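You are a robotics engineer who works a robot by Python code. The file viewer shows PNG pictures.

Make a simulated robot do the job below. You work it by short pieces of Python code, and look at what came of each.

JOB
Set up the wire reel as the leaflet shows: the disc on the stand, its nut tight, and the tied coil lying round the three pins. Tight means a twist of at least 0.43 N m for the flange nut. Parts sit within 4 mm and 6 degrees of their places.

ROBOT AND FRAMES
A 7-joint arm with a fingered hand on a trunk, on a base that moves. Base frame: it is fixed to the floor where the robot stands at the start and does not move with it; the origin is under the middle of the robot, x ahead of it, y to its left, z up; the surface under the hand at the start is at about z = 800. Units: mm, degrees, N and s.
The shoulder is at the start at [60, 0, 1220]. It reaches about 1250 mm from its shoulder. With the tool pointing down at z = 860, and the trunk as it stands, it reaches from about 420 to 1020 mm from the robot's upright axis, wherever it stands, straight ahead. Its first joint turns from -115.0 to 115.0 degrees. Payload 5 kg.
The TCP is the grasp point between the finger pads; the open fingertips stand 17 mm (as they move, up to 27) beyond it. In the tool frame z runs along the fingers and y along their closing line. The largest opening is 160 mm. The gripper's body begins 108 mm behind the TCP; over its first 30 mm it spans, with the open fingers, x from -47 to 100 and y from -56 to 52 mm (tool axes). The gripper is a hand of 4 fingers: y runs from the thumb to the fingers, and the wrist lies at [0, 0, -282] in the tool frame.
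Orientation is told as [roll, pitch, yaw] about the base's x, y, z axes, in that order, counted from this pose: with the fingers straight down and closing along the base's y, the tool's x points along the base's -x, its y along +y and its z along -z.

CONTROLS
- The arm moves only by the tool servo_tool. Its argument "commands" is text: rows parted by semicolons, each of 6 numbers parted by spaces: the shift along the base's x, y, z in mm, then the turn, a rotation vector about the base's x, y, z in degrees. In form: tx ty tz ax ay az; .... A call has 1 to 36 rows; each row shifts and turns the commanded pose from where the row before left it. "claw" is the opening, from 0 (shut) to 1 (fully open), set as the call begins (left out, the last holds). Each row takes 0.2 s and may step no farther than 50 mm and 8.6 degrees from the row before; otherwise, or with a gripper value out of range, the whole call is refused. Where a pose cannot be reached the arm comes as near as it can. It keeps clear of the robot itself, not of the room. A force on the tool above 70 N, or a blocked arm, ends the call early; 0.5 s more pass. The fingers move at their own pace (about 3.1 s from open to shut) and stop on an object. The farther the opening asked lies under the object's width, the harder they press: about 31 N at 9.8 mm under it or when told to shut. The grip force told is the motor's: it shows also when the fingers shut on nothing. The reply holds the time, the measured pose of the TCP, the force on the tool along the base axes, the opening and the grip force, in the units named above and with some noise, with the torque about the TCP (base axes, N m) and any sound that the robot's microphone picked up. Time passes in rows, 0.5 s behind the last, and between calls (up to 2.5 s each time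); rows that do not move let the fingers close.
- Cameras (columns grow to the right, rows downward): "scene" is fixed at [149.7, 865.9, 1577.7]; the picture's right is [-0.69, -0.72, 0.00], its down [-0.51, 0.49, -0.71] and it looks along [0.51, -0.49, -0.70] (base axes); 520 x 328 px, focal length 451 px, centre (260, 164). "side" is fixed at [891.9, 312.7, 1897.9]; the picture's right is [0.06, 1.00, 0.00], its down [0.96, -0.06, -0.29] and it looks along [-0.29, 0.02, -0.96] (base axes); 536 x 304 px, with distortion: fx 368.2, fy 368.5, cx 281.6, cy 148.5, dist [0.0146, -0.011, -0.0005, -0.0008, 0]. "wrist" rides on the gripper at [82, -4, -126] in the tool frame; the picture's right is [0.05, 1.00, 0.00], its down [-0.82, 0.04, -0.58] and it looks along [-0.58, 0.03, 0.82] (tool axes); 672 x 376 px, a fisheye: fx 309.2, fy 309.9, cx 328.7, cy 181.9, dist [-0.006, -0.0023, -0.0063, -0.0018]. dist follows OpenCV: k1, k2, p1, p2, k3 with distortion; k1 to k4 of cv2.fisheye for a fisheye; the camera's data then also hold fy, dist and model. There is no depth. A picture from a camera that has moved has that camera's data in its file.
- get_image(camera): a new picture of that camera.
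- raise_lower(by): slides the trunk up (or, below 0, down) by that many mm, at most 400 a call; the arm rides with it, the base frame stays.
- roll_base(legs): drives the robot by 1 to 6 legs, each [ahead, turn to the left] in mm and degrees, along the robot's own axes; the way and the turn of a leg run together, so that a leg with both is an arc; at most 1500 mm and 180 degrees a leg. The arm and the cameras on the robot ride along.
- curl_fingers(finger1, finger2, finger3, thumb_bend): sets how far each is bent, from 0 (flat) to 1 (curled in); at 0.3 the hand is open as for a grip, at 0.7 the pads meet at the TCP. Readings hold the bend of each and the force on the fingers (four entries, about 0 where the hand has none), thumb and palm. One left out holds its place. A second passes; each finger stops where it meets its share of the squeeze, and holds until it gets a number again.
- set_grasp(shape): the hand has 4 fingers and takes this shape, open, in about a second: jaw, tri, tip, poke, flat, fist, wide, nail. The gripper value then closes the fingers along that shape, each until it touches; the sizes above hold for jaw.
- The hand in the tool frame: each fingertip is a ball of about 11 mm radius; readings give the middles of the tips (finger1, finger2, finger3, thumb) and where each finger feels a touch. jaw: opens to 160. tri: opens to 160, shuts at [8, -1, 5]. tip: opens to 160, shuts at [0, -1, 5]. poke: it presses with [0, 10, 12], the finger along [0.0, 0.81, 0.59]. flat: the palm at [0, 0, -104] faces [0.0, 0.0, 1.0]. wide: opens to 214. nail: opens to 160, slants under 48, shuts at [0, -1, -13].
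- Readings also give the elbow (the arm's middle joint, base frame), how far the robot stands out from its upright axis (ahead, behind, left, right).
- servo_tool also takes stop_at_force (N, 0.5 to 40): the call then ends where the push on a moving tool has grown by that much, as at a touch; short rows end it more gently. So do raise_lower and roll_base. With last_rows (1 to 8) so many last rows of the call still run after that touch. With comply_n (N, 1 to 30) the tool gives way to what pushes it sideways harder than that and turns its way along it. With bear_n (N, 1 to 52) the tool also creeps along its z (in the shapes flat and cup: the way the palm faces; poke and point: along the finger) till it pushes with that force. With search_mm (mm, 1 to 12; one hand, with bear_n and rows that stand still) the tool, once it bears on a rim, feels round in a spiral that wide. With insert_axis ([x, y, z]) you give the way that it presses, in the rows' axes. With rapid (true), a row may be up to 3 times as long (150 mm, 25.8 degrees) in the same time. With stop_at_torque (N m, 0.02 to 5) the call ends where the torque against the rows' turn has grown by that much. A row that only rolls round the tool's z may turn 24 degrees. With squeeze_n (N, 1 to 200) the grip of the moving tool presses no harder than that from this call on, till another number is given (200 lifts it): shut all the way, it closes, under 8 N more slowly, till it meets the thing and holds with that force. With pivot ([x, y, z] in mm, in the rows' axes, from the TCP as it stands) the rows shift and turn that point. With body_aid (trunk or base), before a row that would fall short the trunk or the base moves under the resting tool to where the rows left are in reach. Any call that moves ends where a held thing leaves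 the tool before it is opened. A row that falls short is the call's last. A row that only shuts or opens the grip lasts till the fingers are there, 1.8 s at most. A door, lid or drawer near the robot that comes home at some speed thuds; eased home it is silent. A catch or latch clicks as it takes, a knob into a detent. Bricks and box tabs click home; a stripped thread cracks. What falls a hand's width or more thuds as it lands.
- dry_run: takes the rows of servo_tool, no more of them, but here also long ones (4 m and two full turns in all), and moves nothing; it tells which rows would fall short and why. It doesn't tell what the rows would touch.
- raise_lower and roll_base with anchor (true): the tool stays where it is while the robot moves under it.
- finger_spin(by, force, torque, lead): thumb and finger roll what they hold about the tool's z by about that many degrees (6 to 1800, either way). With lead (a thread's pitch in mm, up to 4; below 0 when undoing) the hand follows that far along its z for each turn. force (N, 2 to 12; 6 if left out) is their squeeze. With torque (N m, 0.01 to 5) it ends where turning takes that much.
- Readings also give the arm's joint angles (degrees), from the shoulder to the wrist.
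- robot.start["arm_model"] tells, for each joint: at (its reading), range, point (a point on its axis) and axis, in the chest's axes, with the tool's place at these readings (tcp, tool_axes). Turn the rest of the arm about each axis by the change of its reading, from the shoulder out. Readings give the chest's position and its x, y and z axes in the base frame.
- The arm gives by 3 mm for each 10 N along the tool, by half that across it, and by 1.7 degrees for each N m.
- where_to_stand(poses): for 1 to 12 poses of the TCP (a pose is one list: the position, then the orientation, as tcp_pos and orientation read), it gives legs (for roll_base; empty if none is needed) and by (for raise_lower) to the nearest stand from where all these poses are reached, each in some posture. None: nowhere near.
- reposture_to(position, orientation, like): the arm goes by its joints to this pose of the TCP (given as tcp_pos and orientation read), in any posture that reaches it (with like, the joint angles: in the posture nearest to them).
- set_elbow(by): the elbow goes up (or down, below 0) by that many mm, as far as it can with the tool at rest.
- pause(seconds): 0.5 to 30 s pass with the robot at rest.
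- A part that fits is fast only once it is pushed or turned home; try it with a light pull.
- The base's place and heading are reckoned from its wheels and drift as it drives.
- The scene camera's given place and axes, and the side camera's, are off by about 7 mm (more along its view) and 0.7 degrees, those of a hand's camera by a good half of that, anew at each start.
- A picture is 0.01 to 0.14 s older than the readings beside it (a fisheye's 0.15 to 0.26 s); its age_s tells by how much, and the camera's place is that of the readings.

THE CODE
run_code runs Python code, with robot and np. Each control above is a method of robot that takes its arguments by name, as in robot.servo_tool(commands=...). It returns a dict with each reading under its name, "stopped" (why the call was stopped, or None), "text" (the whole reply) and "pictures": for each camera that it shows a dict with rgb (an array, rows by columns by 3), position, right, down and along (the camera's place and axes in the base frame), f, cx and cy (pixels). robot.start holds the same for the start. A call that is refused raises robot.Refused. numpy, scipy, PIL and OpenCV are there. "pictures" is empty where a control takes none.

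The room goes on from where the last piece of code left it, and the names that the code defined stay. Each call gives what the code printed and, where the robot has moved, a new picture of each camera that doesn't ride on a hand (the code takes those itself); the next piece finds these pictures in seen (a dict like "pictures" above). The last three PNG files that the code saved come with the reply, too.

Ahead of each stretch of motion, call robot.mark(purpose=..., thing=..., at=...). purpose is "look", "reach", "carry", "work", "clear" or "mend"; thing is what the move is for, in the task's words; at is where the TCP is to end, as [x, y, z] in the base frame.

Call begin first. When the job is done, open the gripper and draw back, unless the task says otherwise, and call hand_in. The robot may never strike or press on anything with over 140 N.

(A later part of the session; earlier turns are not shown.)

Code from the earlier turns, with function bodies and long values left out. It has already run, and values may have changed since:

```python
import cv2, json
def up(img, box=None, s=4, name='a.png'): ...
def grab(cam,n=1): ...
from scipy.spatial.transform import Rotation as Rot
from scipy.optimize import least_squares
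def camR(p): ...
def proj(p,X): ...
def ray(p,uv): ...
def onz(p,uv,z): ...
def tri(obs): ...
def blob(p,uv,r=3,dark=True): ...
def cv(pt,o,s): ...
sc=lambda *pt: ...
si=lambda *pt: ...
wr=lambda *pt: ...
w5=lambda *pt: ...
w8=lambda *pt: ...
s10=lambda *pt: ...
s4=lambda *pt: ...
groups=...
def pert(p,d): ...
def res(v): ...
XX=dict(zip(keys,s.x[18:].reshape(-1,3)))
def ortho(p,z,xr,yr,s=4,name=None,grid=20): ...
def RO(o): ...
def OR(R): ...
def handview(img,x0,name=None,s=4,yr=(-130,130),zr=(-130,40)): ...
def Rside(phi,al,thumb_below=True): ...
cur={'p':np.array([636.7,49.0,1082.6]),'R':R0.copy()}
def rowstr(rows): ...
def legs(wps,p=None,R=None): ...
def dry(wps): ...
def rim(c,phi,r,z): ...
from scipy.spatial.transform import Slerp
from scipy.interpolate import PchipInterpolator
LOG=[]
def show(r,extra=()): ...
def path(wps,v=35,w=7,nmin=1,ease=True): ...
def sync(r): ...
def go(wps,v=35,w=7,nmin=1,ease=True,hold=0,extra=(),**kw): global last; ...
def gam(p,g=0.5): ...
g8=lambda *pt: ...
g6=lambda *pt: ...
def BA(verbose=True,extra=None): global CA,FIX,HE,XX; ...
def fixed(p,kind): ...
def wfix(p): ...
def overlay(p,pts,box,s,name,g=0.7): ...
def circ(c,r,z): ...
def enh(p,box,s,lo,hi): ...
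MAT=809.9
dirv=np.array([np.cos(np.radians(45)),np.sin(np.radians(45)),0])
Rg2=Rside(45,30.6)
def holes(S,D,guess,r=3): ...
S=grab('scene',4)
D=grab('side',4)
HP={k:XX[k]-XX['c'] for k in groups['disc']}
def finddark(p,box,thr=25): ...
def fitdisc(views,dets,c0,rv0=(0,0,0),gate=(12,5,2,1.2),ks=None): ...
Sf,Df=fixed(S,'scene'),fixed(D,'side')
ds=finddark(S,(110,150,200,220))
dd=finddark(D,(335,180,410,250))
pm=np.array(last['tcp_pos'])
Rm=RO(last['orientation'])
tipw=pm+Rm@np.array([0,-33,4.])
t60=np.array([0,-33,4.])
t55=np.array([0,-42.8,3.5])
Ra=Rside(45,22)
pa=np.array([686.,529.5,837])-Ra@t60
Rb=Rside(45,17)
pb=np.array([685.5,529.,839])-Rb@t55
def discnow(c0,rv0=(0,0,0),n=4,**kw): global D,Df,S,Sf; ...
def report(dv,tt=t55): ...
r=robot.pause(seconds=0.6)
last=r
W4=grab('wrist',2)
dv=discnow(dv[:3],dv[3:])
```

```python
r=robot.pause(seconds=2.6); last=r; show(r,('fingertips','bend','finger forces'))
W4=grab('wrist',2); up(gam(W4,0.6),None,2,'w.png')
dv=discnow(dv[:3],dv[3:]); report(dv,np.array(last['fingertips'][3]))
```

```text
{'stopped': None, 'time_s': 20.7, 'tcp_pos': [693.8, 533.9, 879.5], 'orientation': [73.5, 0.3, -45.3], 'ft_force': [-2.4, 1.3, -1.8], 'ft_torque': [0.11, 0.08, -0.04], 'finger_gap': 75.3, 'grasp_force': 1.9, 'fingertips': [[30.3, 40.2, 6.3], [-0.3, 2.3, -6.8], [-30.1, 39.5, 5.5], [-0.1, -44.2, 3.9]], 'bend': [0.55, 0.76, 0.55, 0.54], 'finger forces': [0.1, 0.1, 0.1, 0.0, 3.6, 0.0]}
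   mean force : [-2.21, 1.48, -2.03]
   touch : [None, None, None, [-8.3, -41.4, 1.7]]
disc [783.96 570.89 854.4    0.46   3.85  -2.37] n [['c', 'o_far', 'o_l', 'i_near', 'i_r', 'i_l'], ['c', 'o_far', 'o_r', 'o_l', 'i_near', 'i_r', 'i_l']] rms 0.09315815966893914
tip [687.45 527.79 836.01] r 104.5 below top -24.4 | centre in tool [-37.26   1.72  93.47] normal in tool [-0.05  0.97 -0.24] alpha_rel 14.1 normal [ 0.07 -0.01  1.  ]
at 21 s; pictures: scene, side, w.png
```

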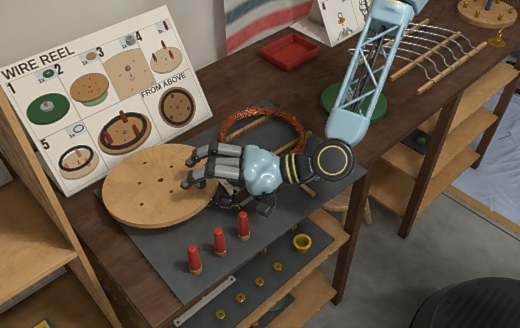

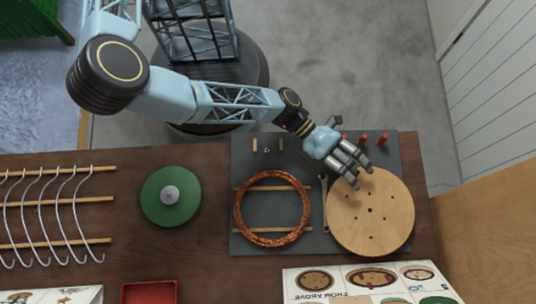

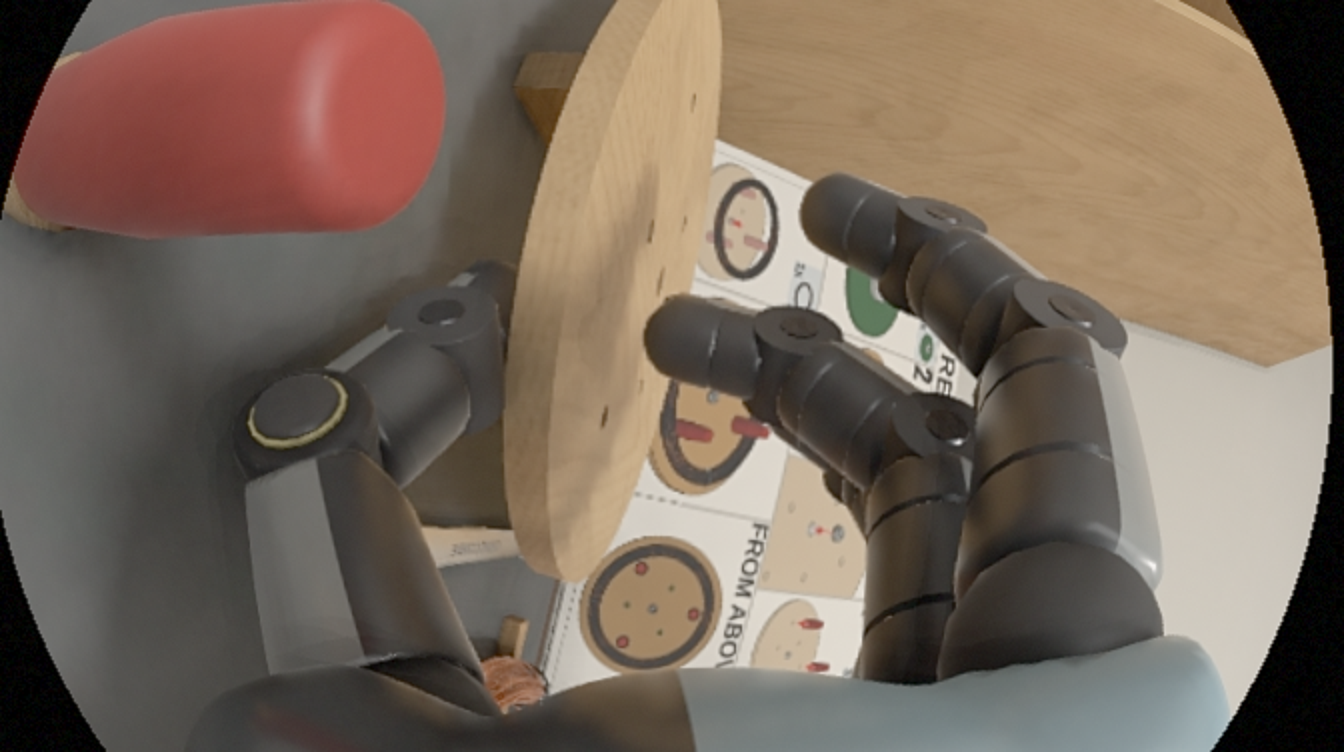

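```python
r=robot.curl_fingers(finger2=0.795,thumb_bend=0.6); show(r,('fingertips','bend','finger forces'))
cur['p']=pb.copy(); cur['R']=Rb
r=go([(pb+[-5,-1,0],Rb)],v=1.7,ease=False,hold=2,squeeze_n=8,extra=('fingertips','bend','finger forces'))
W4=grab('wrist',2); up(gam(W4,0.6),None,2,'w.png')
dv=discnow(dv[:3],dv[3:]); report(dv,np.array(last['fingertips'][3]))
```

```text
{'stopped': None, 'time_s': 22.0, 'tcp_pos': [694.7, 532.9, 879.5], 'orientation': [73.4, 0.0, -45.3], 'ft_force': [-1.1, -1.7, -1.4], 'ft_torque': [-0.03, 0.0, 0.01], 'finger_gap': 70.4, 'grasp_force': 0.5, 'fingertips': [[30.3, 40.2, 6.3], [-0.2, -4.4, -8.2], [-30.1, 39.5, 5.5], [0.5, -39.7, 3.3]], 'bend': [0.55, 0.78, 0.55, 0.57], 'finger forces': [0.1, 0.0, 0.0, 0.0, 1.2, 0.0]}
   mean force : [-1.19, 0.11, -1.37]
   touch : [None, None, None, [-1.3, -28.3, 2.3]]
{'stopped': None, 'time_s': 23.2, 'tcp_pos': [688.9, 533.1, 880.0], 'orientation': [73.5, 0.0, -45.3], 'ft_force': [0.7, 0.3, -0.2], 'ft_torque': [0.0, 0.02, 0.01], 'finger_gap': 67.9, 'grasp_force': 2.7, 'fingertips': [[30.3, 40.2, 6.3], [0.2, -6.9, -9.3], [-30.1, 39.5, 5.5], [0.0, -37.7, 4.7]], 'bend': [0.55, 0.79, 0.55, 0.58], 'finger forces': [0.0, 2.1, 0.0, 0.0, 3.3, 0.0]}
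   mean force : [0.67, 0.4, 0.14]
   touch : [None, [3.1, -14.7, -3.9], None, [-0.7, -26.9, 2.5]]
   joints allow a turn about the tool's z of : [90.0, -240.0]
  cmd [686.98 534.48 880.95] [ 73.   0. -45.]
disc [784.16 571.17 856.52   0.04   6.45  -3.22] n [['c', 'o_far', 'o_l', 'i_near', 'i_r', 'i_l'], ['c', 'o_far', 'o_r', 'o_l', 'i_near', 'i_r', 'i_l']] rms 0.11347201161636644
tip [684.49 528.74 842.52] r 106.3 below top -24.9 | centre in tool [-39.95   4.33  97.27] normal in tool [-0.08  0.97 -0.21] alpha_rel 12.1 normal [ 0.11 -0.    0.99]
at 23 s; pictures: scene, side, w.png
```

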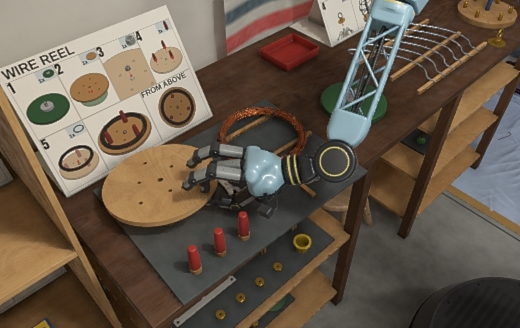

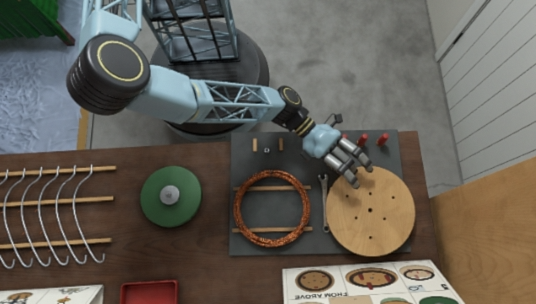

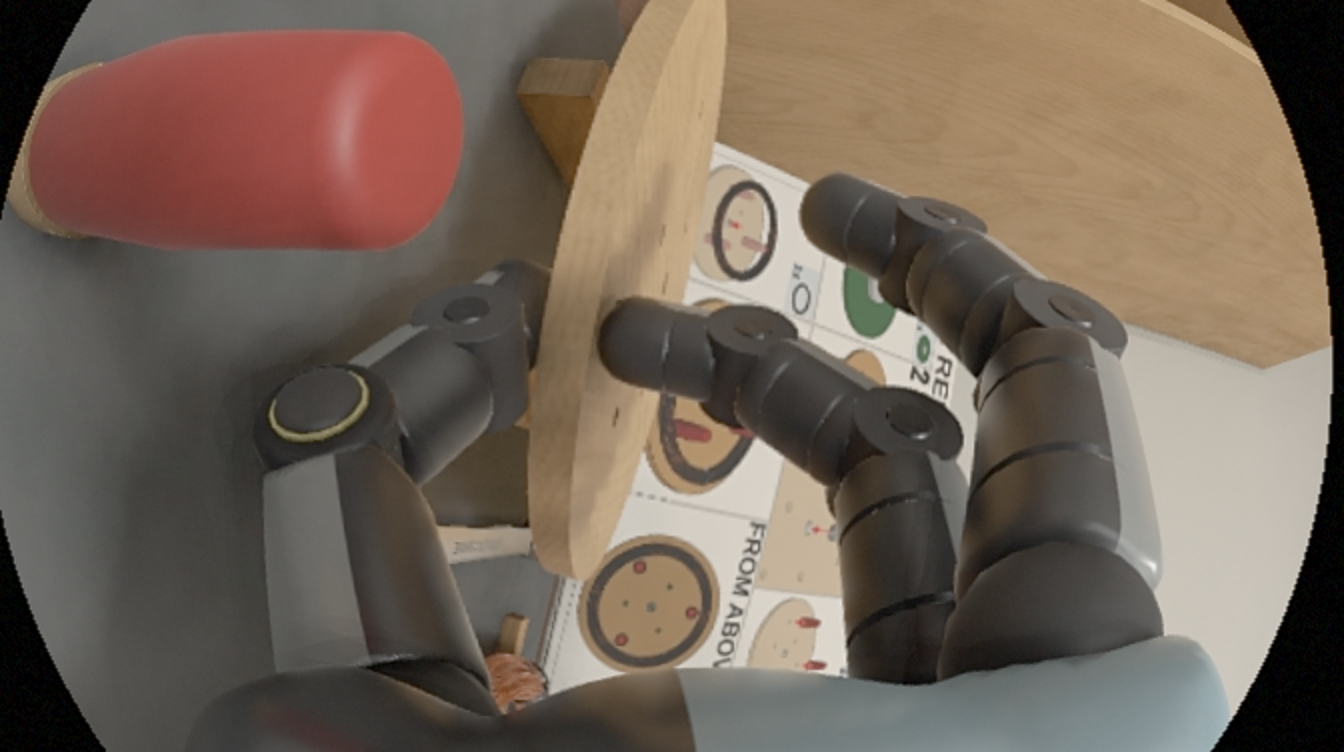

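```python
r=robot.pause(seconds=0.6); last=r; show(r,('fingertips','bend','finger forces'))
tt=np.array(last['fingertips'][3]); tz=(cur['p']+Rb@tt)[2]
R1=Rside(43,17); R2=Rside(34,17)
r=go([(np.array([676,518,tz])-R1@tt,R1),(np.array([666,490,tz])-R2@tt,R2)],v=5,w=2,hold=1,extra=('fingertips','bend','finger forces'))
W4=grab('wrist',2); up(gam(W4,0.6),None,2,'w.png')
dv=discnow(np.array([756,551,858.]),(-2,5,8)); report(dv,np.array(last['fingertips'][3]))
```

```text
{'stopped': None, 'time_s': 23.8, 'tcp_pos': [688.9, 533.2, 879.9], 'orientation': [73.5, 0.0, -45.3], 'ft_force': [0.8, 0.0, 0.6], 'ft_torque': [0.01, -0.01, 0.01], 'finger_gap': 67.8, 'grasp_force': 3.3, 'fingertips': [[30.3, 40.2, 6.3], [0.2, -6.9, -9.3], [-30.1, 39.5, 5.5], [0.0, -37.7, 4.7]], 'bend': [0.55, 0.79, 0.55, 0.58], 'finger forces': [0.1, 2.1, 0.0, 0.0, 3.3, 0.1]}
   mean force : [0.83, 0.08, -0.12]
   touch : [None, [3.1, -14.7, -2.3], None, [-1.3, -26.2, 1.9]]
{'stopped': None, 'time_s': 26.3, 'tcp_pos': [672.9, 492.6, 881.3], 'orientation': [73.4, 0.1, -56.6], 'ft_force': [-0.6, 0.2, -1.1], 'ft_torque': [0.02, -0.02, 0.03], 'finger_gap': 67.9, 'grasp_force': 2.6, 'fingertips': [[30.3, 40.2, 6.3], [0.2, -6.9, -9.3], [-30.1, 39.5, 5.5], [0.0, -37.7, 4.7]], 'bend': [0.55, 0.79, 0.55, 0.58], 'finger forces': [0.0, 1.8, 0.0, 0.0, 3.4, 0.0]}
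   touch : [None, [2.3, -15.5, -4.0], None, [-1.3, -26.5, 3.7]]
   joints allow a turn about the tool's z of : [80.0, -250.0]
  cmd [671.41 493.65 880.95] [ 73.   0. -56.]
disc [762.67 542.84 858.23   0.68   5.84   3.53] n [['c', 'o_far', 'o_l', 'i_near', 'i_r', 'i_l'], ['c', 'o_far', 'o_r', 'o_l', 'i_near', 'i_r', 'i_l']] rms 0.11334974326623104
tip [667.63 489.21 843.83] r 107.5 below top -23.6 | centre in tool [ -7.52   7.21 104.91] normal in tool [-0.06  0.98 -0.21] alpha_rel 12.0 normal [ 0.1  -0.01  0.99]
at 26 s; pictures: scene, side, w.png
```

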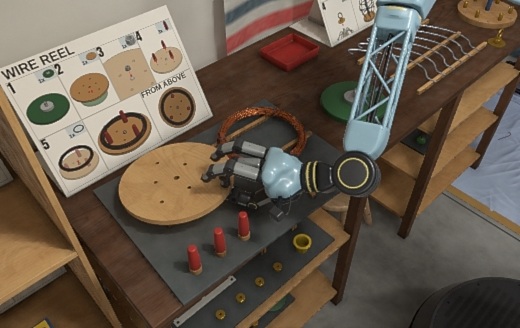

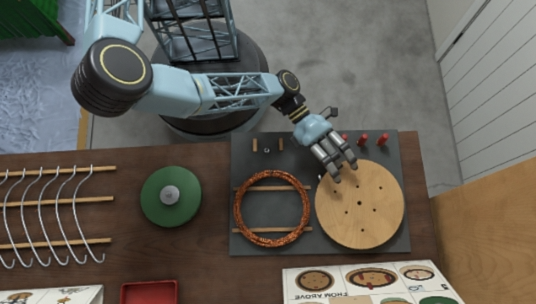

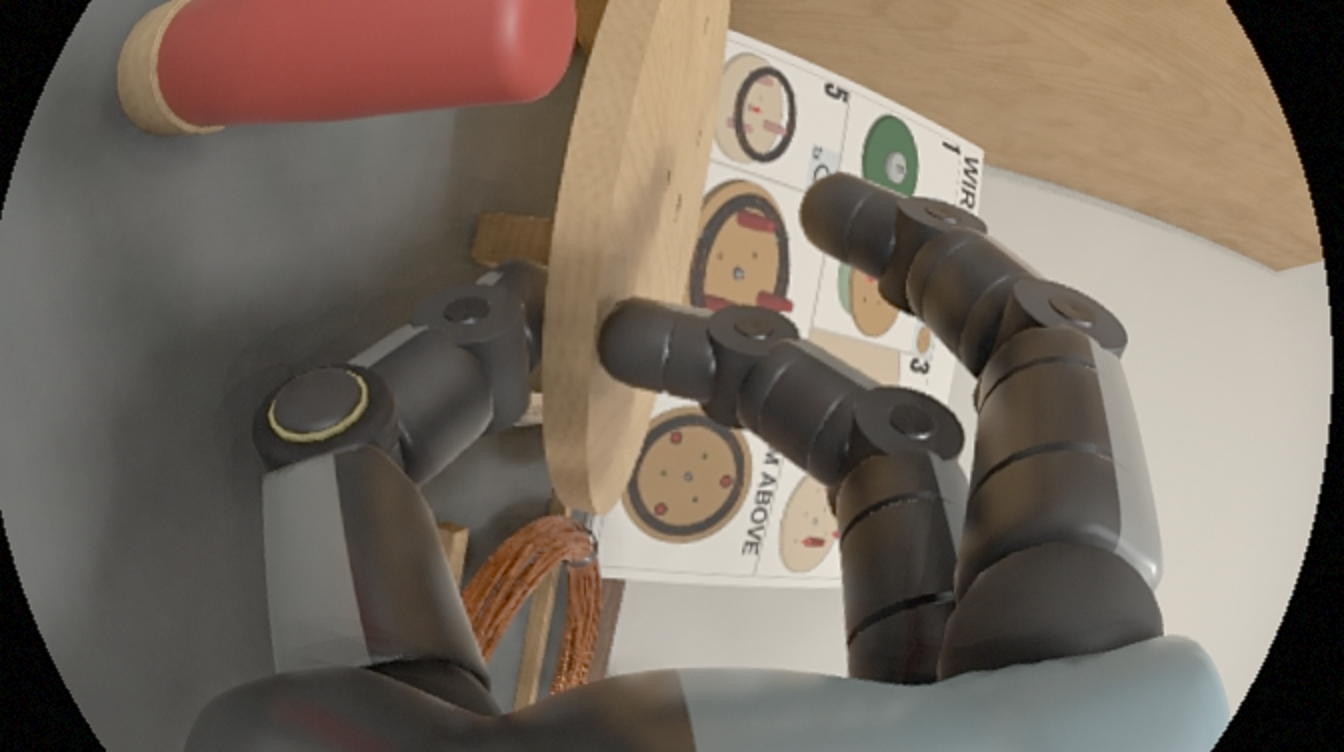

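```python
robot.mark(purpose='reach',thing='disc',at=[676.,486.,882.])
tt=np.array([0,-37.7,4.7]); R3=Rside(32,17)
tipc=cur['p']+cur['R']@tt
r=go([(tipc+[5.5,-6.5,1]-R3@tt,R3)],v=3,w=1,ease=False,extra=('finger forces',))
r=robot.curl_fingers(finger1=0.795,finger3=0.795); show(r,('fingertips','bend','finger forces'))
r=robot.servo_tool(commands='0 0 0 0 0 0; 0 0 0 0 0 0',squeeze_n=200); last=r; show(r,('fingertips','bend','finger forces'))
W4=grab('wrist',2); up(gam(W4,0.6),None,2,'w.png')
dv=discnow(dv[:3]+[2,-3,0],dv[3:]); report(dv,np.array(last['fingertips'][3]))
```

```text
{'stopped': None, 'time_s': 27.3, 'tcp_pos': [678.5, 486.7, 882.4], 'orientation': [73.4, 0.1, -58.1], 'ft_force': [0.0, 0.8, 0.5], 'ft_torque': [0.01, 0.04, 0.03], 'finger_gap': 68.5, 'grasp_force': 2.5, 'finger forces': [0.0, 2.0, 0.0, 0.0, 3.5, 0.1]}
   touch : [None, [2.6, -16.2, -5.7], None, [-0.8, -27.5, 3.1]]
   joints allow a turn about the tool's z of : [80.0, -250.0]
  cmd [677.04 486.96 881.95] [ 73.   0. -58.]
{'stopped': None, 'time_s': 28.2, 'tcp_pos': [678.4, 487.0, 881.9], 'orientation': [73.4, 0.0, -58.1], 'ft_force': [-0.5, -0.8, 0.6], 'ft_torque': [-0.02, 0.0, -0.01], 'finger_gap': 56.5, 'grasp_force': 2.8, 'fingertips': [[29.8, 27.0, 4.3], [0.0, -6.8, -8.1], [-30.4, 28.1, 4.1], [0.0, -37.7, 4.7]], 'bend': [0.62, 0.79, 0.62, 0.58], 'finger forces': [0.1, 2.4, 0.1, 0.0, 3.8, 0.1]}
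   mean force : [-0.47, -0.25, -0.08]
   touch : [None, [1.6, -16.0, -3.7], None, [-0.9, -27.0, 2.5]]
{'stopped': None, 'time_s': 29.1, 'tcp_pos': [678.5, 487.2, 881.7], 'orientation': [73.4, 0.0, -58.1], 'ft_force': [1.4, 1.1, 0.6], 'ft_torque': [0.0, 0.01, 0.02], 'finger_gap': 33.6, 'grasp_force': 2.9, 'fingertips': [[29.5, 0.0, -4.4], [0.2, -7.3, -8.6], [-30.4, -0.1, -5.1], [0.0, -37.7, 4.7]], 'bend': [0.76, 0.79, 0.76, 0.58], 'finger forces': [0.1, 2.2, 0.0, 0.1, 3.6, 0.1]}
   mean force : [-0.17, 0.31, -0.29]
   touch : [None, [2.5, -15.7, -3.9], None, [-1.3, -27.4, 2.2]]
   joints allow a turn about the tool's z of : [80.0, -250.0]
disc [766.21 539.97 858.51   1.3    6.52   5.63] n [['c', 'o_far', 'o_r', 'o_l', 'i_near', 'i_r', 'i_l'], ['c', 'o_far', 'o_l', 'i_near', 'i_r', 'i_l']] rms 0.12682080645070273
tip [673.18 483.89 844.23] r 106.9 below top -23.9 | centre in tool [ -1.55   7.02 104.71] normal in tool [-0.07  0.98 -0.2 ] alpha_rel 11.5 normal [ 0.11 -0.02  0.99]
at 29 s; pictures: scene, side, w.png
```

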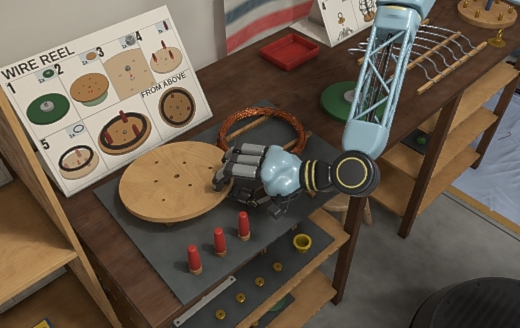

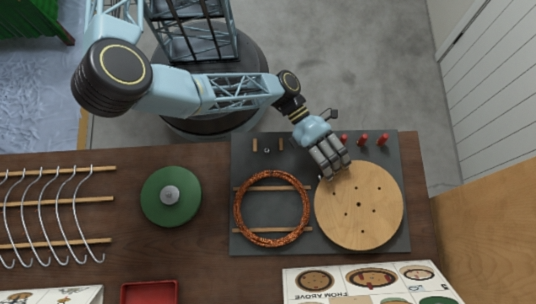

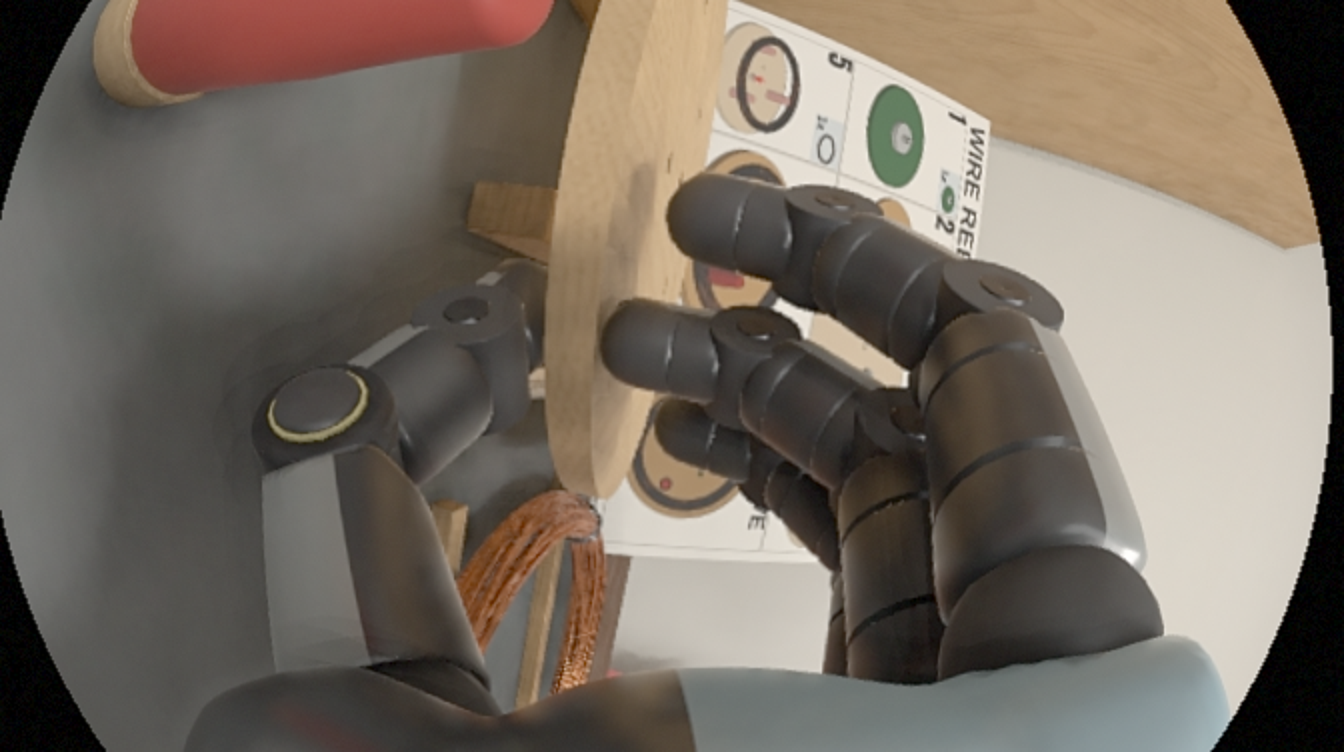

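```python
r=robot.curl_fingers(thumb_bend=0.7); show(r,('fingertips','bend','finger forces'))
r=robot.pause(seconds=0.8); last=r; show(r,('fingertips','bend','finger forces'))
W4=grab('wrist',2); up(gam(W4,0.6),None,2,'w.png')
dv=discnow(dv[:3],dv[3:]); report(dv,np.array(last['fingertips'][3]))
```

```text
{'stopped': None, 'time_s': 30.1, 'tcp_pos': [678.4, 487.2, 881.6], 'orientation': [73.2, 0.2, -58.2], 'ft_force': [0.1, 0.1, -0.8], 'ft_torque': [-0.01, 0.1, -0.03], 'finger_gap': 29.5, 'grasp_force': 13.6, 'fingertips': [[29.9, -7.9, -9.2], [0.0, -8.8, -10.0], [-29.8, -8.1, -8.0], [0.8, -36.4, 8.5]], 'bend': [0.8, 0.8, 0.79, 0.63], 'finger forces': [6.0, 3.5, 3.0, 0.0, 14.7, 0.0]}
   mean force : [0.01, -0.14, -0.5]
   touch : [[26.4, -17.5, -1.1], [-4.4, -16.6, -2.7], [-31.9, -15.7, -3.9], [-0.1, -27.3, 6.2]]
{'stopped': None, 'time_s': 30.9, 'tcp_pos': [678.4, 487.1, 881.6], 'orientation': [73.3, 0.2, -58.1], 'ft_force': [0.1, -0.1, -0.5], 'ft_torque': [-0.04, 0.08, -0.02], 'finger_gap': 29.6, 'grasp_force': 13.8, 'fingertips': [[30.1, -10.0, -10.0], [0.0, -8.8, -10.0], [-29.8, -8.1, -8.0], [0.6, -37.4, 8.7]], 'bend': [0.8, 0.8, 0.79, 0.63], 'finger forces': [6.0, 3.5, 3.0, 0.1, 14.6, 0.0]}
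   mean force : [-0.21, -0.06, -0.41]
   touch : [[25.0, -17.4, -1.0], [-4.1, -17.1, -2.4], [-32.9, -16.4, -3.7], [-0.3, -28.0, 6.1]]
disc [768.92 543.19 858.57  -3.32   3.12   5.83] n [['c', 'o_far', 'o_r', 'o_l', 'i_near', 'i_r', 'i_l'], ['c', 'o_far', 'o_r', 'o_l', 'i_near', 'i_r', 'i_l']] rms 0.07602412575468837
tip [675.96 486.45 843.28] r 107.4 below top -23.4 | centre in tool [ -0.3    8.54 108.61] normal in tool [ 0.03  0.98 -0.21] alpha_rel 12.4 normal [0.05 0.06 1.  ]
at 31 s; pictures: scene, side, w.png
```

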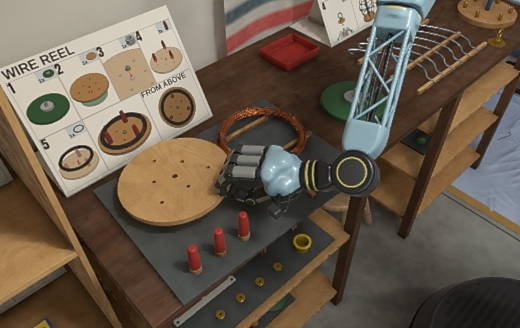

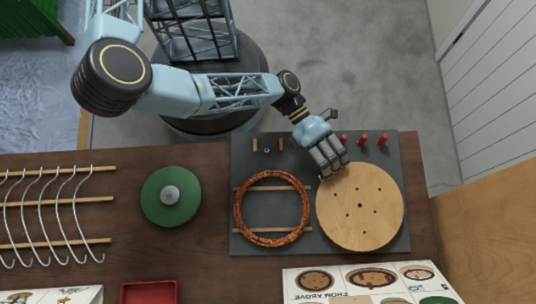

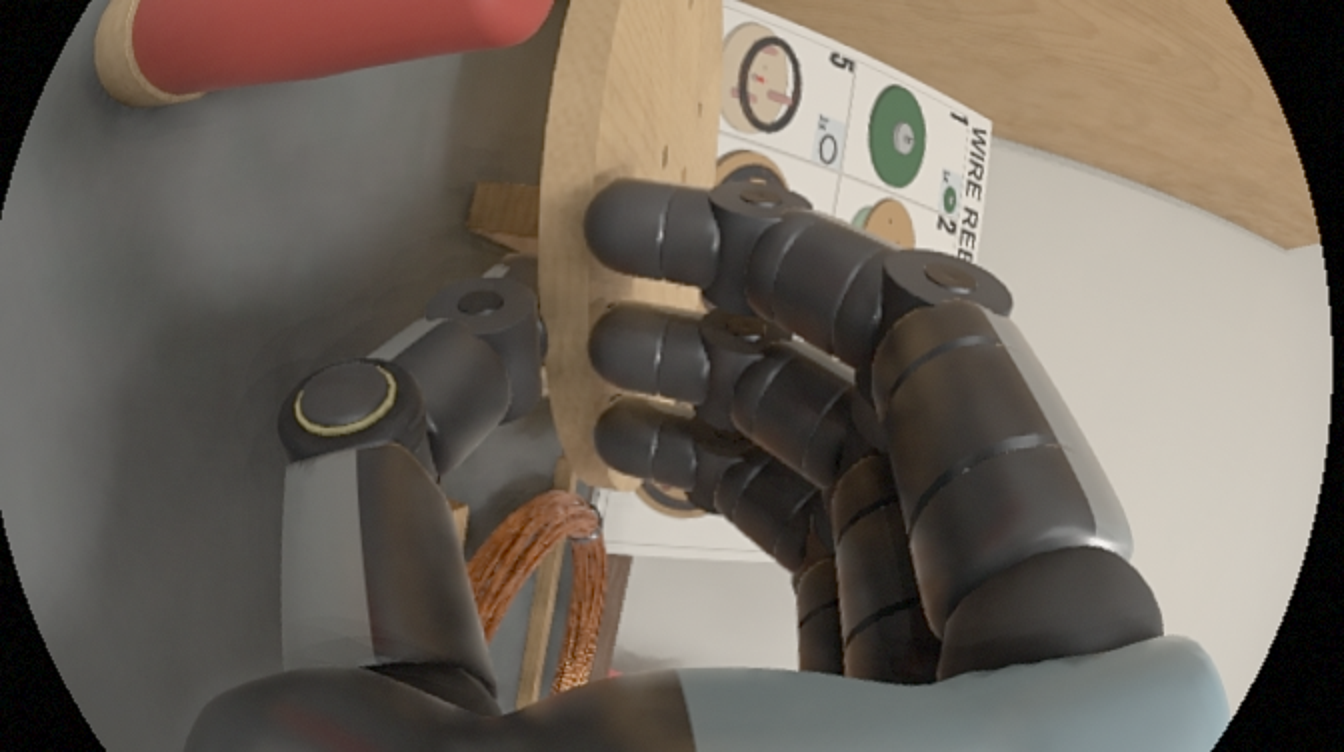

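```python
r=robot.curl_fingers(thumb_bend=0.85); show(r,('fingertips','bend','finger forces'))
r=robot.pause(seconds=0.6); last=r; show(r,('fingertips','bend','finger forces'))
W4=grab('wrist',2); up(gam(W4,0.6),None,2,'w.png')
def depth(dv):
    pm=np.array(last['tcp_pos']); Rm=RO(last['orientation']); Rd=Rot.from_rotvec(np.radians(dv[3:])).as_matrix()
    out=[]
    for t in last.get('touch',[None]*4):
        if t is None: out.append(None); continue
        q=Rd.T@(pm+Rm@np.array(t)-dv[:3]); out.append((round(125-np.hypot(*q[:2]),1),round(q[2],1)))
    print('touch depth from rim, height:',[None if o is None else (float(o[0]),float(o[1])) for o in out])
dv=discnow(dv[:3],dv[3:]); report(dv,np.array(last['fingertips'][3])); depth(dv)
```

```text
{'stopped': None, 'time_s': 32.3, 'tcp_pos': [679.1, 487.0, 882.3], 'orientation': [73.2, 0.2, -58.2], 'ft_force': [0.3, 0.2, -2.7], 'ft_torque': [-0.05, 0.14, -0.05], 'finger_gap': 28.5, 'grasp_force': 25.8, 'fingertips': [[29.4, -1.5, -4.5], [-0.1, -2.6, -4.0], [-29.5, -4.9, -7.5], [-0.3, -31.4, 6.6]], 'bend': [0.76, 0.77, 0.78, 0.64], 'finger forces': [7.6, 7.4, 9.2, 0.1, 26.4, 0.0]}
   mean force : [0.32, 0.12, -0.26]
   touch : [[31.5, -9.6, -3.0], [0.9, -11.2, -2.1], [-27.3, -11.8, -0.7], [0.1, -21.8, 6.6]]
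{'stopped': None, 'time_s': 32.9, 'tcp_pos': [679.1, 486.9, 882.1], 'orientation': [73.2, 0.2, -58.2], 'ft_force': [0.5, 0.4, -2.9], 'ft_torque': [-0.06, 0.1, -0.05], 'finger_gap': 28.5, 'grasp_force': 25.6, 'fingertips': [[29.4, -1.5, -4.5], [-0.1, -2.6, -4.0], [-29.5, -4.9, -7.5], [-0.3, -31.4, 6.6]], 'bend': [0.76, 0.77, 0.78, 0.64], 'finger forces': [7.6, 7.4, 9.4, 0.1, 26.7, 0.0]}
   mean force : [0.25, -0.08, -2.38]
   touch : [[30.2, -10.2, -3.2], [1.2, -11.8, -2.9], [-27.0, -11.3, -1.0], [-0.3, -21.9, 5.5]]
disc [769.33 542.43 860.76  -0.73   7.32   5.84] n [['c', 'o_far', 'o_r', 'o_l', 'i_near', 'i_r', 'i_l'], ['c', 'o_far', 'o_r', 'o_l', 'i_near', 'i_r', 'i_l']] rms 0.05951255626394636
tip [676.86 485.29 850.13] r 106.7 below top -23.3 | centre in tool [ -0.43  10.2  107.6 ] normal in tool [-0.05  0.98 -0.17] alpha_rel 10.0 normal [0.13 0.02 0.99]
touch depth from rim, height: [(8.3, -2.2), (12.4, -2.5), (11.2, -1.0), (18.9, -13.8)]
at 33 s; pictures: scene, side, w.png
```

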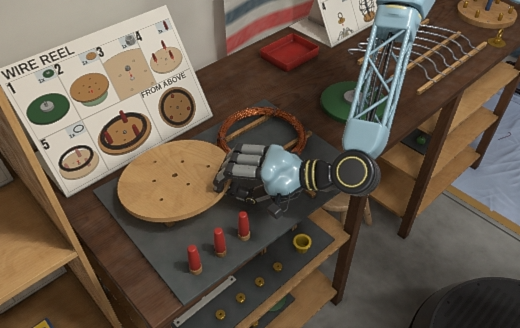

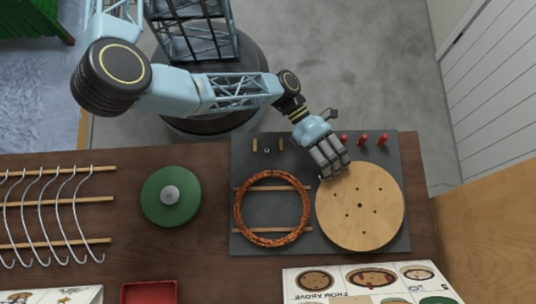

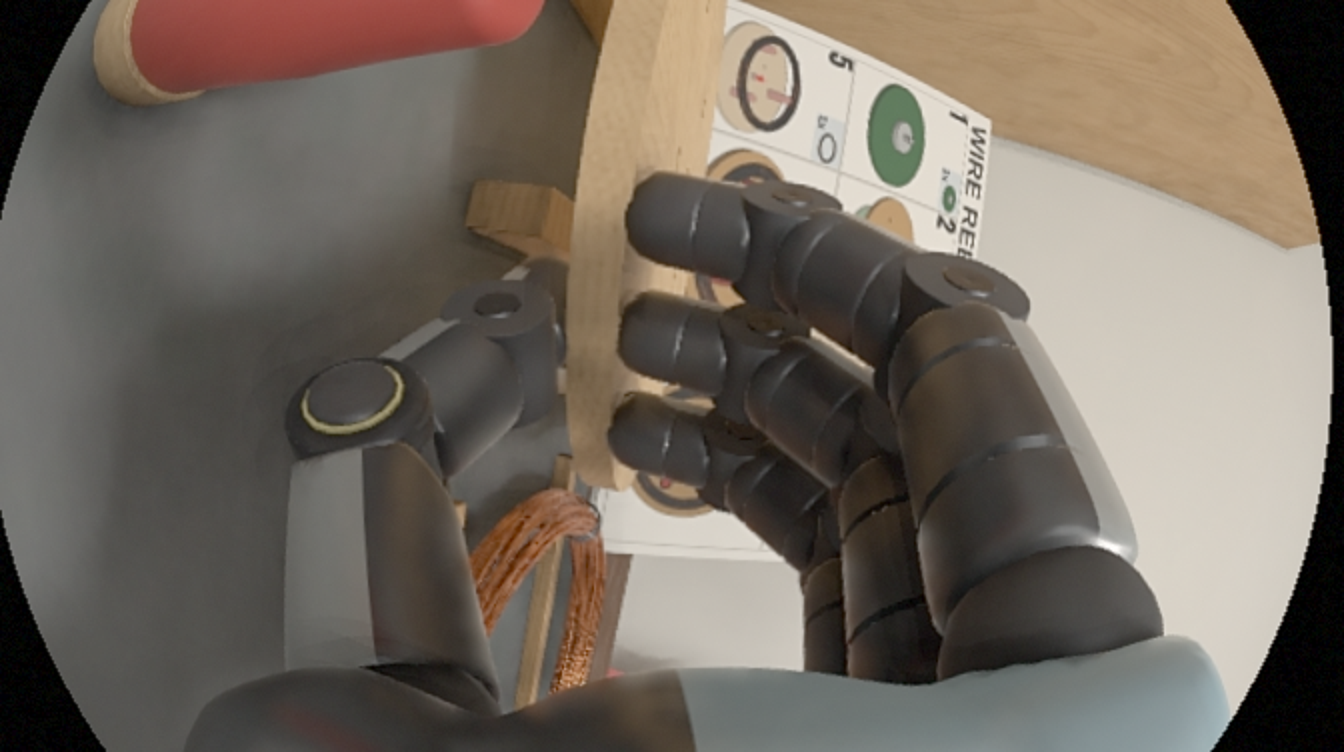

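```python
robot.mark(purpose='carry',thing='disc',at=[600.,-30.,900.])
tt=np.array([0,-22,6.])
pv=cur['p']+cur['R']@tt
R4=Rside(32,4)
r=go([(pv+[0,0,16]-R4@tt,R4)],v=4,w=2.2,ease=False,hold=2,extra=('fingertips','bend','finger forces'))
W4=grab('wrist',2); up(gam(W4,0.6),None,2,'w.png')
dv=discnow(dv[:3]+[0,0,8],dv[3:]+[-2,2,0]); report(dv,np.array(last['fingertips'][3])); depth(dv)
```

```text
{'stopped': None, 'time_s': 35.0, 'tcp_pos': [673.5, 483.9, 899.6], 'orientation': [86.1, 0.2, -58.3], 'ft_force': [-0.5, 0.7, -3.3], 'ft_torque': [-0.22, 0.33, -0.02], 'finger_gap': 29.3, 'grasp_force': 25.9, 'fingertips': [[29.4, -1.5, -4.5], [-0.1, -2.6, -4.0], [-30.6, -5.0, -6.9], [0.1, -31.8, 6.5]], 'bend': [0.76, 0.77, 0.77, 0.64], 'finger forces': [6.8, 9.2, 8.2, 0.1, 27.6, 0.0]}
   mean force : [-0.13, 0.12, -3.35]
   touch : [[31.3, -9.6, -4.0], [0.1, -11.1, -4.1], [-29.6, -11.5, -4.4], [-0.3, -23.0, 7.7]]
   joints allow a turn about the tool's z of : [80.0, -230.0]
  cmd [672.67 484.23 897.53] [ 86.   0. -58.]
disc [767.54 544.35 884.78   1.14   3.01   6.75] n [['c', 'o_far', 'o_r', 'o_l', 'i_near', 'i_r', 'i_l'], ['c', 'o_far', 'o_r', 'o_l', 'i_near', 'i_r', 'i_l']] rms 0.07416069138344784
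tip [677.07 486.35 867.43] r 106.8 below top -21.2 | centre in tool [  1.97  -7.19 112.52] normal in tool [-0.04  1.   -0.03] alpha_rel 1.8 normal [ 0.05 -0.02  1.  ]
touch depth from rim, height: [(4.8, 0.1), (8.3, -0.2), (3.8, 0.6), (19.7, -12.4)]
at 35 s; pictures: scene, side, w.png
```

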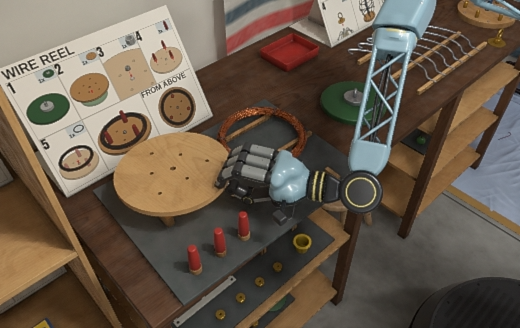

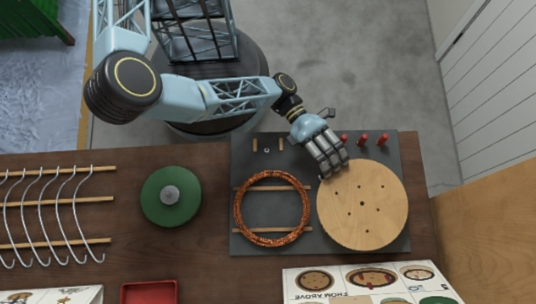

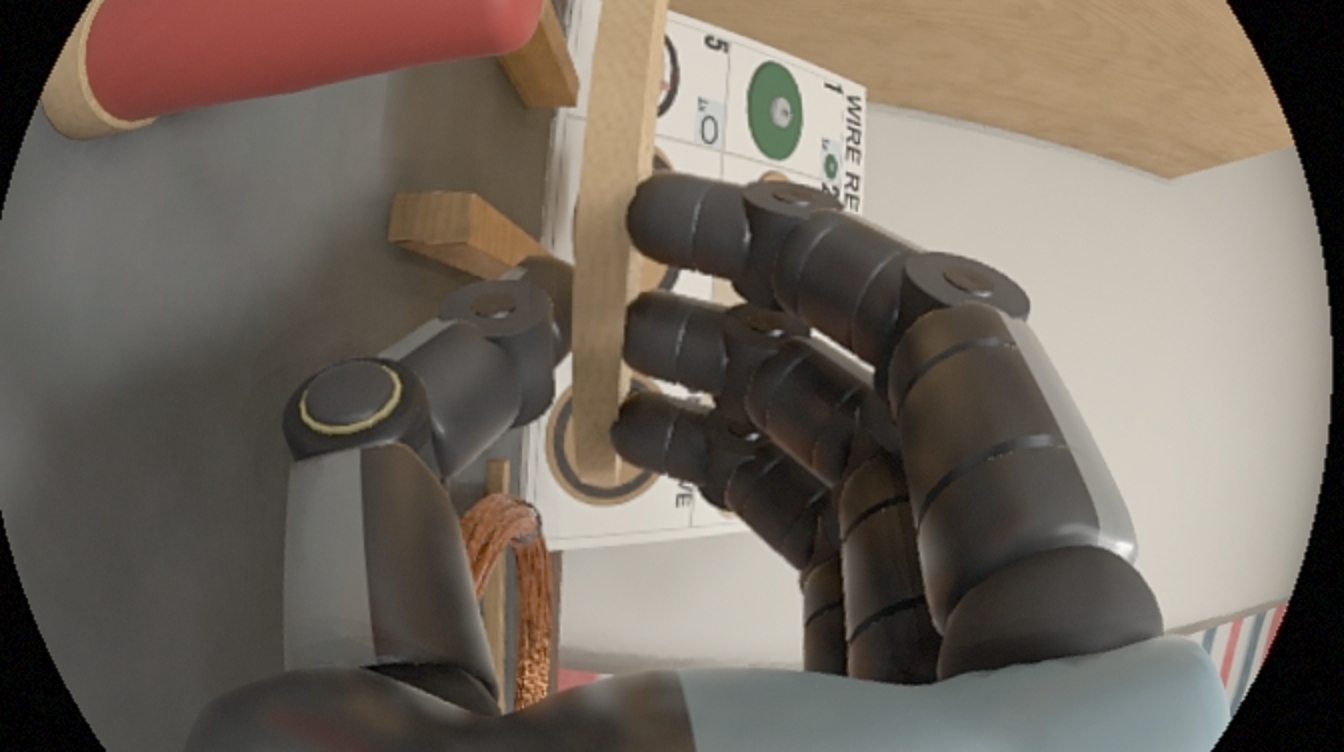

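```python
r=robot.pause(seconds=1.5); last=r; show(r,('fingertips','finger forces'))
dv=discnow(dv[:3],dv[3:]); report(dv,np.array(last['fingertips'][3])); depth(dv)
print(XX['stud'],XX['flange'])
W5=grab('wrist',2)
for phi in (32,20,10,0):
    cT=np.array([2,-7.2,112.5]); 
    Ra=Rside(phi,10); Rb_=Rside(phi,25)
    print(phi); dry([(cur['p']+[0,0,30],cur['R']),(np.r_[XX['stud'][:2],885]-Ra@cT,Ra),(np.r_[XX['stud'][:2],858]-Ra@cT,Ra),(rim(XX['stud'],phi,105,848),Rb_),(rim(XX['stud'],phi,160,850),Rb_)])
```

```text
{'stopped': None, 'time_s': 36.5, 'tcp_pos': [673.7, 484.1, 899.6], 'orientation': [86.4, 0.0, -58.4], 'ft_force': [0.2, -0.4, -2.3], 'ft_torque': [-0.23, 0.38, 0.0], 'finger_gap': 29.3, 'grasp_force': 25.9, 'fingertips': [[29.4, -1.5, -4.5], [-0.1, -2.6, -4.0], [-30.6, -5.0, -6.9], [0.1, -31.8, 6.5]], 'finger forces': [6.8, 9.2, 8.2, 0.1, 27.7, 0.0]}
   mean force : [-0.11, 0.04, -3.42]
   touch : [[30.3, -9.6, -4.0], [-0.8, -11.1, -4.2], [-30.7, -12.2, -5.4], [0.0, -23.2, 7.5]]
disc [767.25 544.31 886.1    1.35   2.44   6.84] n [['c', 'o_far', 'o_r', 'o_l', 'i_near', 'i_r', 'i_l'], ['c', 'o_far', 'o_r', 'o_l', 'i_near', 'i_r', 'i_l']] rms 0.0780312167818513
tip [677.47 486.54 867.45] r 106.2 below top -21.4 | centre in tool [  2.26  -6.49 111.85] normal in tool [-0.04  1.   -0.04] alpha_rel 2.1 normal [ 0.04 -0.02  1.  ]
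touch depth from rim, height: [(5.8, -0.0), (8.8, -0.3), (3.1, -0.1), (20.1, -12.8)]
[699.47   1.26 855.8 ] [699.48   1.28 830.84]
32
every row is in reach
fingertips at the last pose, as now bent (base frame): [[546.0, -61.0, 850.0], [560.0, -87.0, 849.0], [575.0, -114.0, 849.0], [560.0, -88.0, 818.0]]
20
every row is in reach
fingertips at the last pose, as now bent (base frame): [[536.0, -28.0, 850.0], [545.0, -56.0, 849.0], [554.0, -85.0, 849.0], [544.0, -57.0, 818.0]]
10
would fall short: row 5 (row 5: joint 4 at its end (1 is at the shoulder); short by 20.0 mm and 0.0 degrees; the last pose is in reach with the trunk moved by 50.0 mm; with body_aid the robot looks for a place from which the rows are in reach)
fingertips at the last pose, as now bent (base frame): [[534.0, 1.0, 850.0], [538.0, -28.0, 849.0], [541.0, -58.0, 849.0], [537.0, -29.0, 818.0]]
0
would fall short: row 5 (row 5: joint 4 at its end (1 is at the shoulder); short by 34.0 mm and 0.0 degrees; the last pose is in reach with the trunk moved by 50.0 mm; with body_aid the robot looks for a place from which the rows are in reach)
fingertips at the last pose, as now bent (base frame): [[537.0, 30.0, 850.0], [535.0, 0.0, 849.0], [534.0, -30.0, 849.0], [534.0, 0.0, 818.0]]
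at 36 s; pictures: scene, side
```

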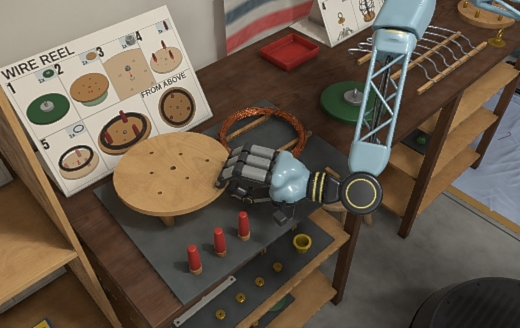

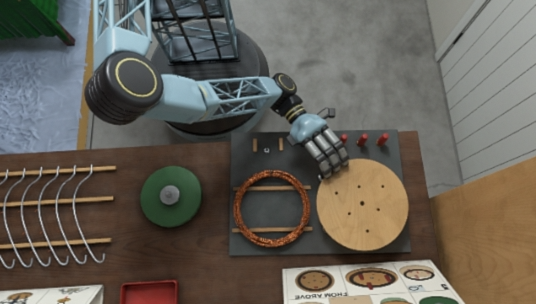

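```python
def smooth(wps,n,hold=0,extra=(),run=True,ramp=0.3,**kw):
    global last
    P=[cur['p']]+[np.array(q,float) for q,_ in wps]; Rs=[cur['R']]+[Q for _,Q in wps]
    d=[max(np.linalg.norm(P[i+1]-P[i]),5*np.degrees(Rot.from_matrix(Rs[i+1]@Rs[i].T).magnitude()),1e-3) for i in range(len(wps))]
    t=np.r_[0,np.cumsum(d)]; T=t[-1]
    f=PchipInterpolator(t,np.array(P)) if len(P)>2 else (lambda s: P[0]+np.outer(s/T,P[1]-P[0]))
    sl=Slerp(t,Rot.from_matrix(np.array(Rs)))
    x=(np.arange(n)+0.5)/n; u=np.minimum(1,np.minimum(x,1-x)/ramp); u=np.sin(u*np.pi/2)
    s=np.clip(np.cumsum(u)/u.sum()*T,0,T); pts=list(zip(f(s),sl(s).as_matrix())); rows=legs(pts)+[np.zeros(6)]*hold
    mx=(max(np.linalg.norm(r[:3]) for r in rows),max(np.linalg.norm(r[3:]) for r in rows))
    if not run:
        print('max step',mx, robot.dry_run(commands=rowstr(rows))['text'].split('\n')[0]); return pts
    r=robot.servo_tool(commands=rowstr(rows),**kw); last=r; LOG.append({k:v for k,v in r.items() if k!='pictures'})
    if r['stopped']: sync(r)
    else: cur['p'],cur['R']=pts[-1]
    show(r,extra); print('  cmd',cur['p'],OR(cur['R'])); return r
STUD=XX['stud'].copy()
cT=np.array([2.2,-6.5,111.9]); Ra=Rside(20,7)
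ph=np.r_[STUD[:2],STUD[2]+12+12]-Ra@cT; print(ph)
robot.mark(purpose='carry',thing='disc',at=[float(v) for v in ph])
r=smooth([(np.array([668,430,912.]),Rside(31,3)),(np.array([612,90,912.]),Rside(23,4)),(ph,Ra)],32,hold=2,extra=('fingertips','finger forces','joint angles'))
W5=grab('wrist',4); up(gam(W5,0.6),None,2,'w.png')
dv=discnow(np.r_[STUD[:2],880],(-1,5,-5)); report(dv,np.array(last['fingertips'][3])); depth(dv)
```

```text
[596.6  -38.52 899.89]
{'stopped': None, 'time_s': 43.3, 'tcp_pos': [596.4, -40.0, 901.4], 'orientation': [83.4, 0.2, -70.2], 'ft_force': [-0.1, 0.6, -3.5], 'ft_torque': [-0.16, 0.39, 0.02], 'finger_gap': 29.2, 'grasp_force': 25.6, 'fingertips': [[29.4, -1.5, -4.5], [-0.1, -2.6, -4.0], [-29.7, -3.5, -4.5], [0.1, -31.8, 6.5]], 'finger forces': [6.8, 9.2, 8.2, 0.0, 27.8, 0.1], 'joint angles': [38.5, 69.6, 10.0, 139.1, -51.5, -93.2, -28.0]}
   mean force : [0.13, 0.23, -3.01]
   touch : [[31.4, -9.4, -4.8], [-0.2, -10.4, -5.2], [-30.6, -12.3, -5.0], [-0.1, -22.7, 6.6]]
   joints allow a turn about the tool's z of : [250.0, -160.0]
  cmd [596.6  -38.52 899.89] [ 83.   0. -70.]
disc [701.63   1.64 878.18  -0.21   6.97  -4.98] n [['c', 'o_far', 'o_r', 'o_l', 'i_near', 'i_r', 'i_l'], ['c', 'o_far', 'o_r', 'o_l', 'i_near', 'i_r', 'i_l']] rms 0.15145958728846104
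tip [598.96 -38.85 869.06] r 108.6 below top -21.4 | centre in tool [  3.45 -10.08 115.04] normal in tool [-0.04  1.   -0.  ] alpha_rel 0.1 normal [ 0.12 -0.    0.99]
touch depth from rim, height: [(1.9, -0.3), (4.7, -0.0), (0.2, -0.7), (16.5, -12.3)]
at 43 s; pictures: scene, side, w.png
```

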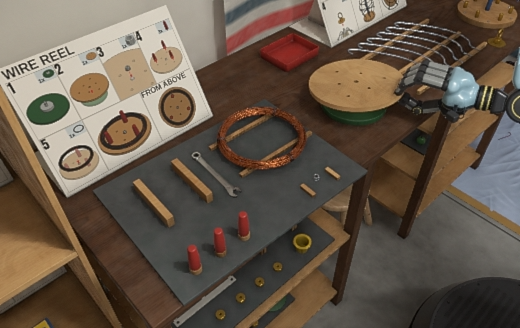

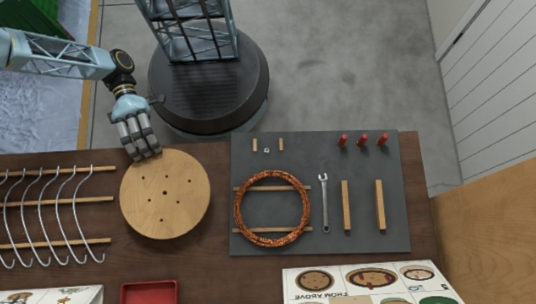

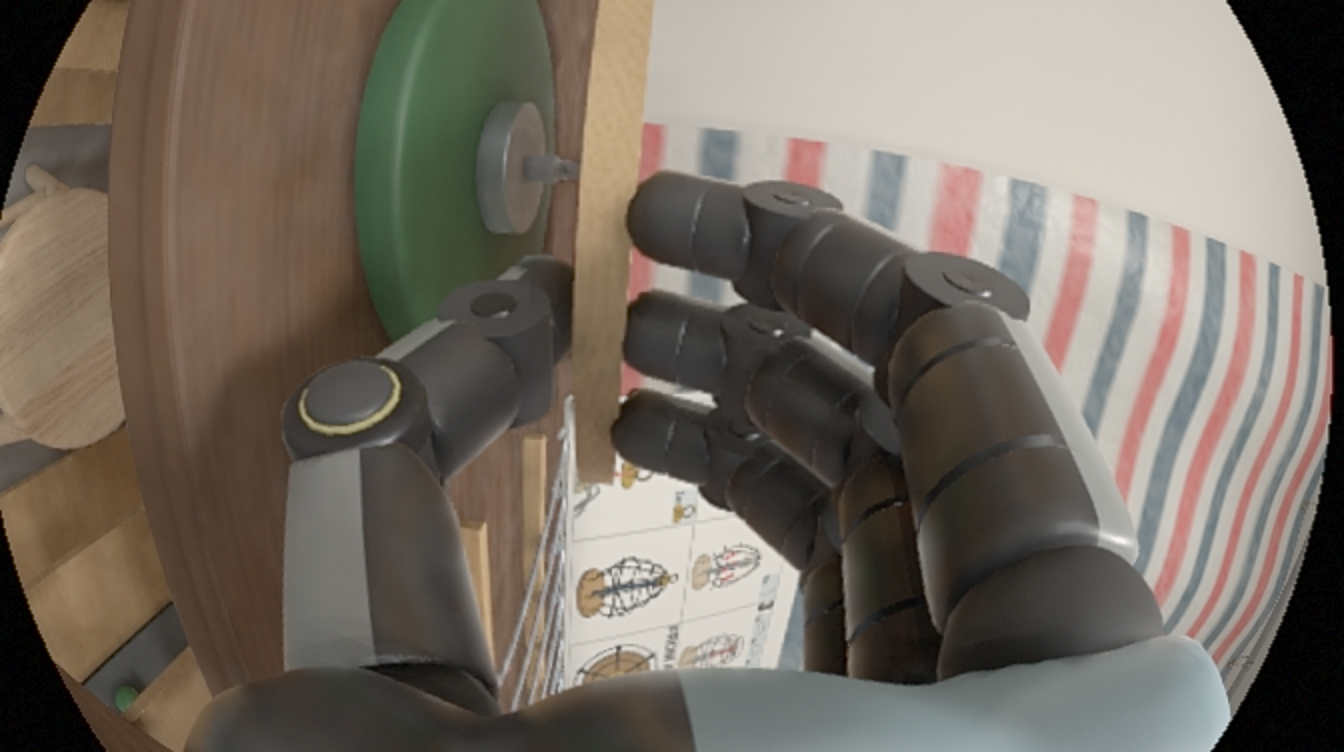

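```python
W5=grab('wrist',10); W5c=wfix(W5)
pts=np.vstack([circ(STUD,28,XX['flange'][2])[::3],circ(STUD,90,818)[::2],[[STUD[0],STUD[1],z] for z in (830.8,836,842,848,855.8)]])
overlay(W5c,pts,(225,35,305,135),11,'a.png',0.6)
up(gam(W5,0.6),(250,65,300,105),24,'b.png')
print(np.linalg.norm(STUD-W5c['position']))
# hole sizes from the side view
Dz=grab('side',10); up(gam(Dz,1),(140,168,190,225),18,'c.png')
```

```text
259.11397363272124
at 43 s; pictures: a.png, b.png, c.png
```

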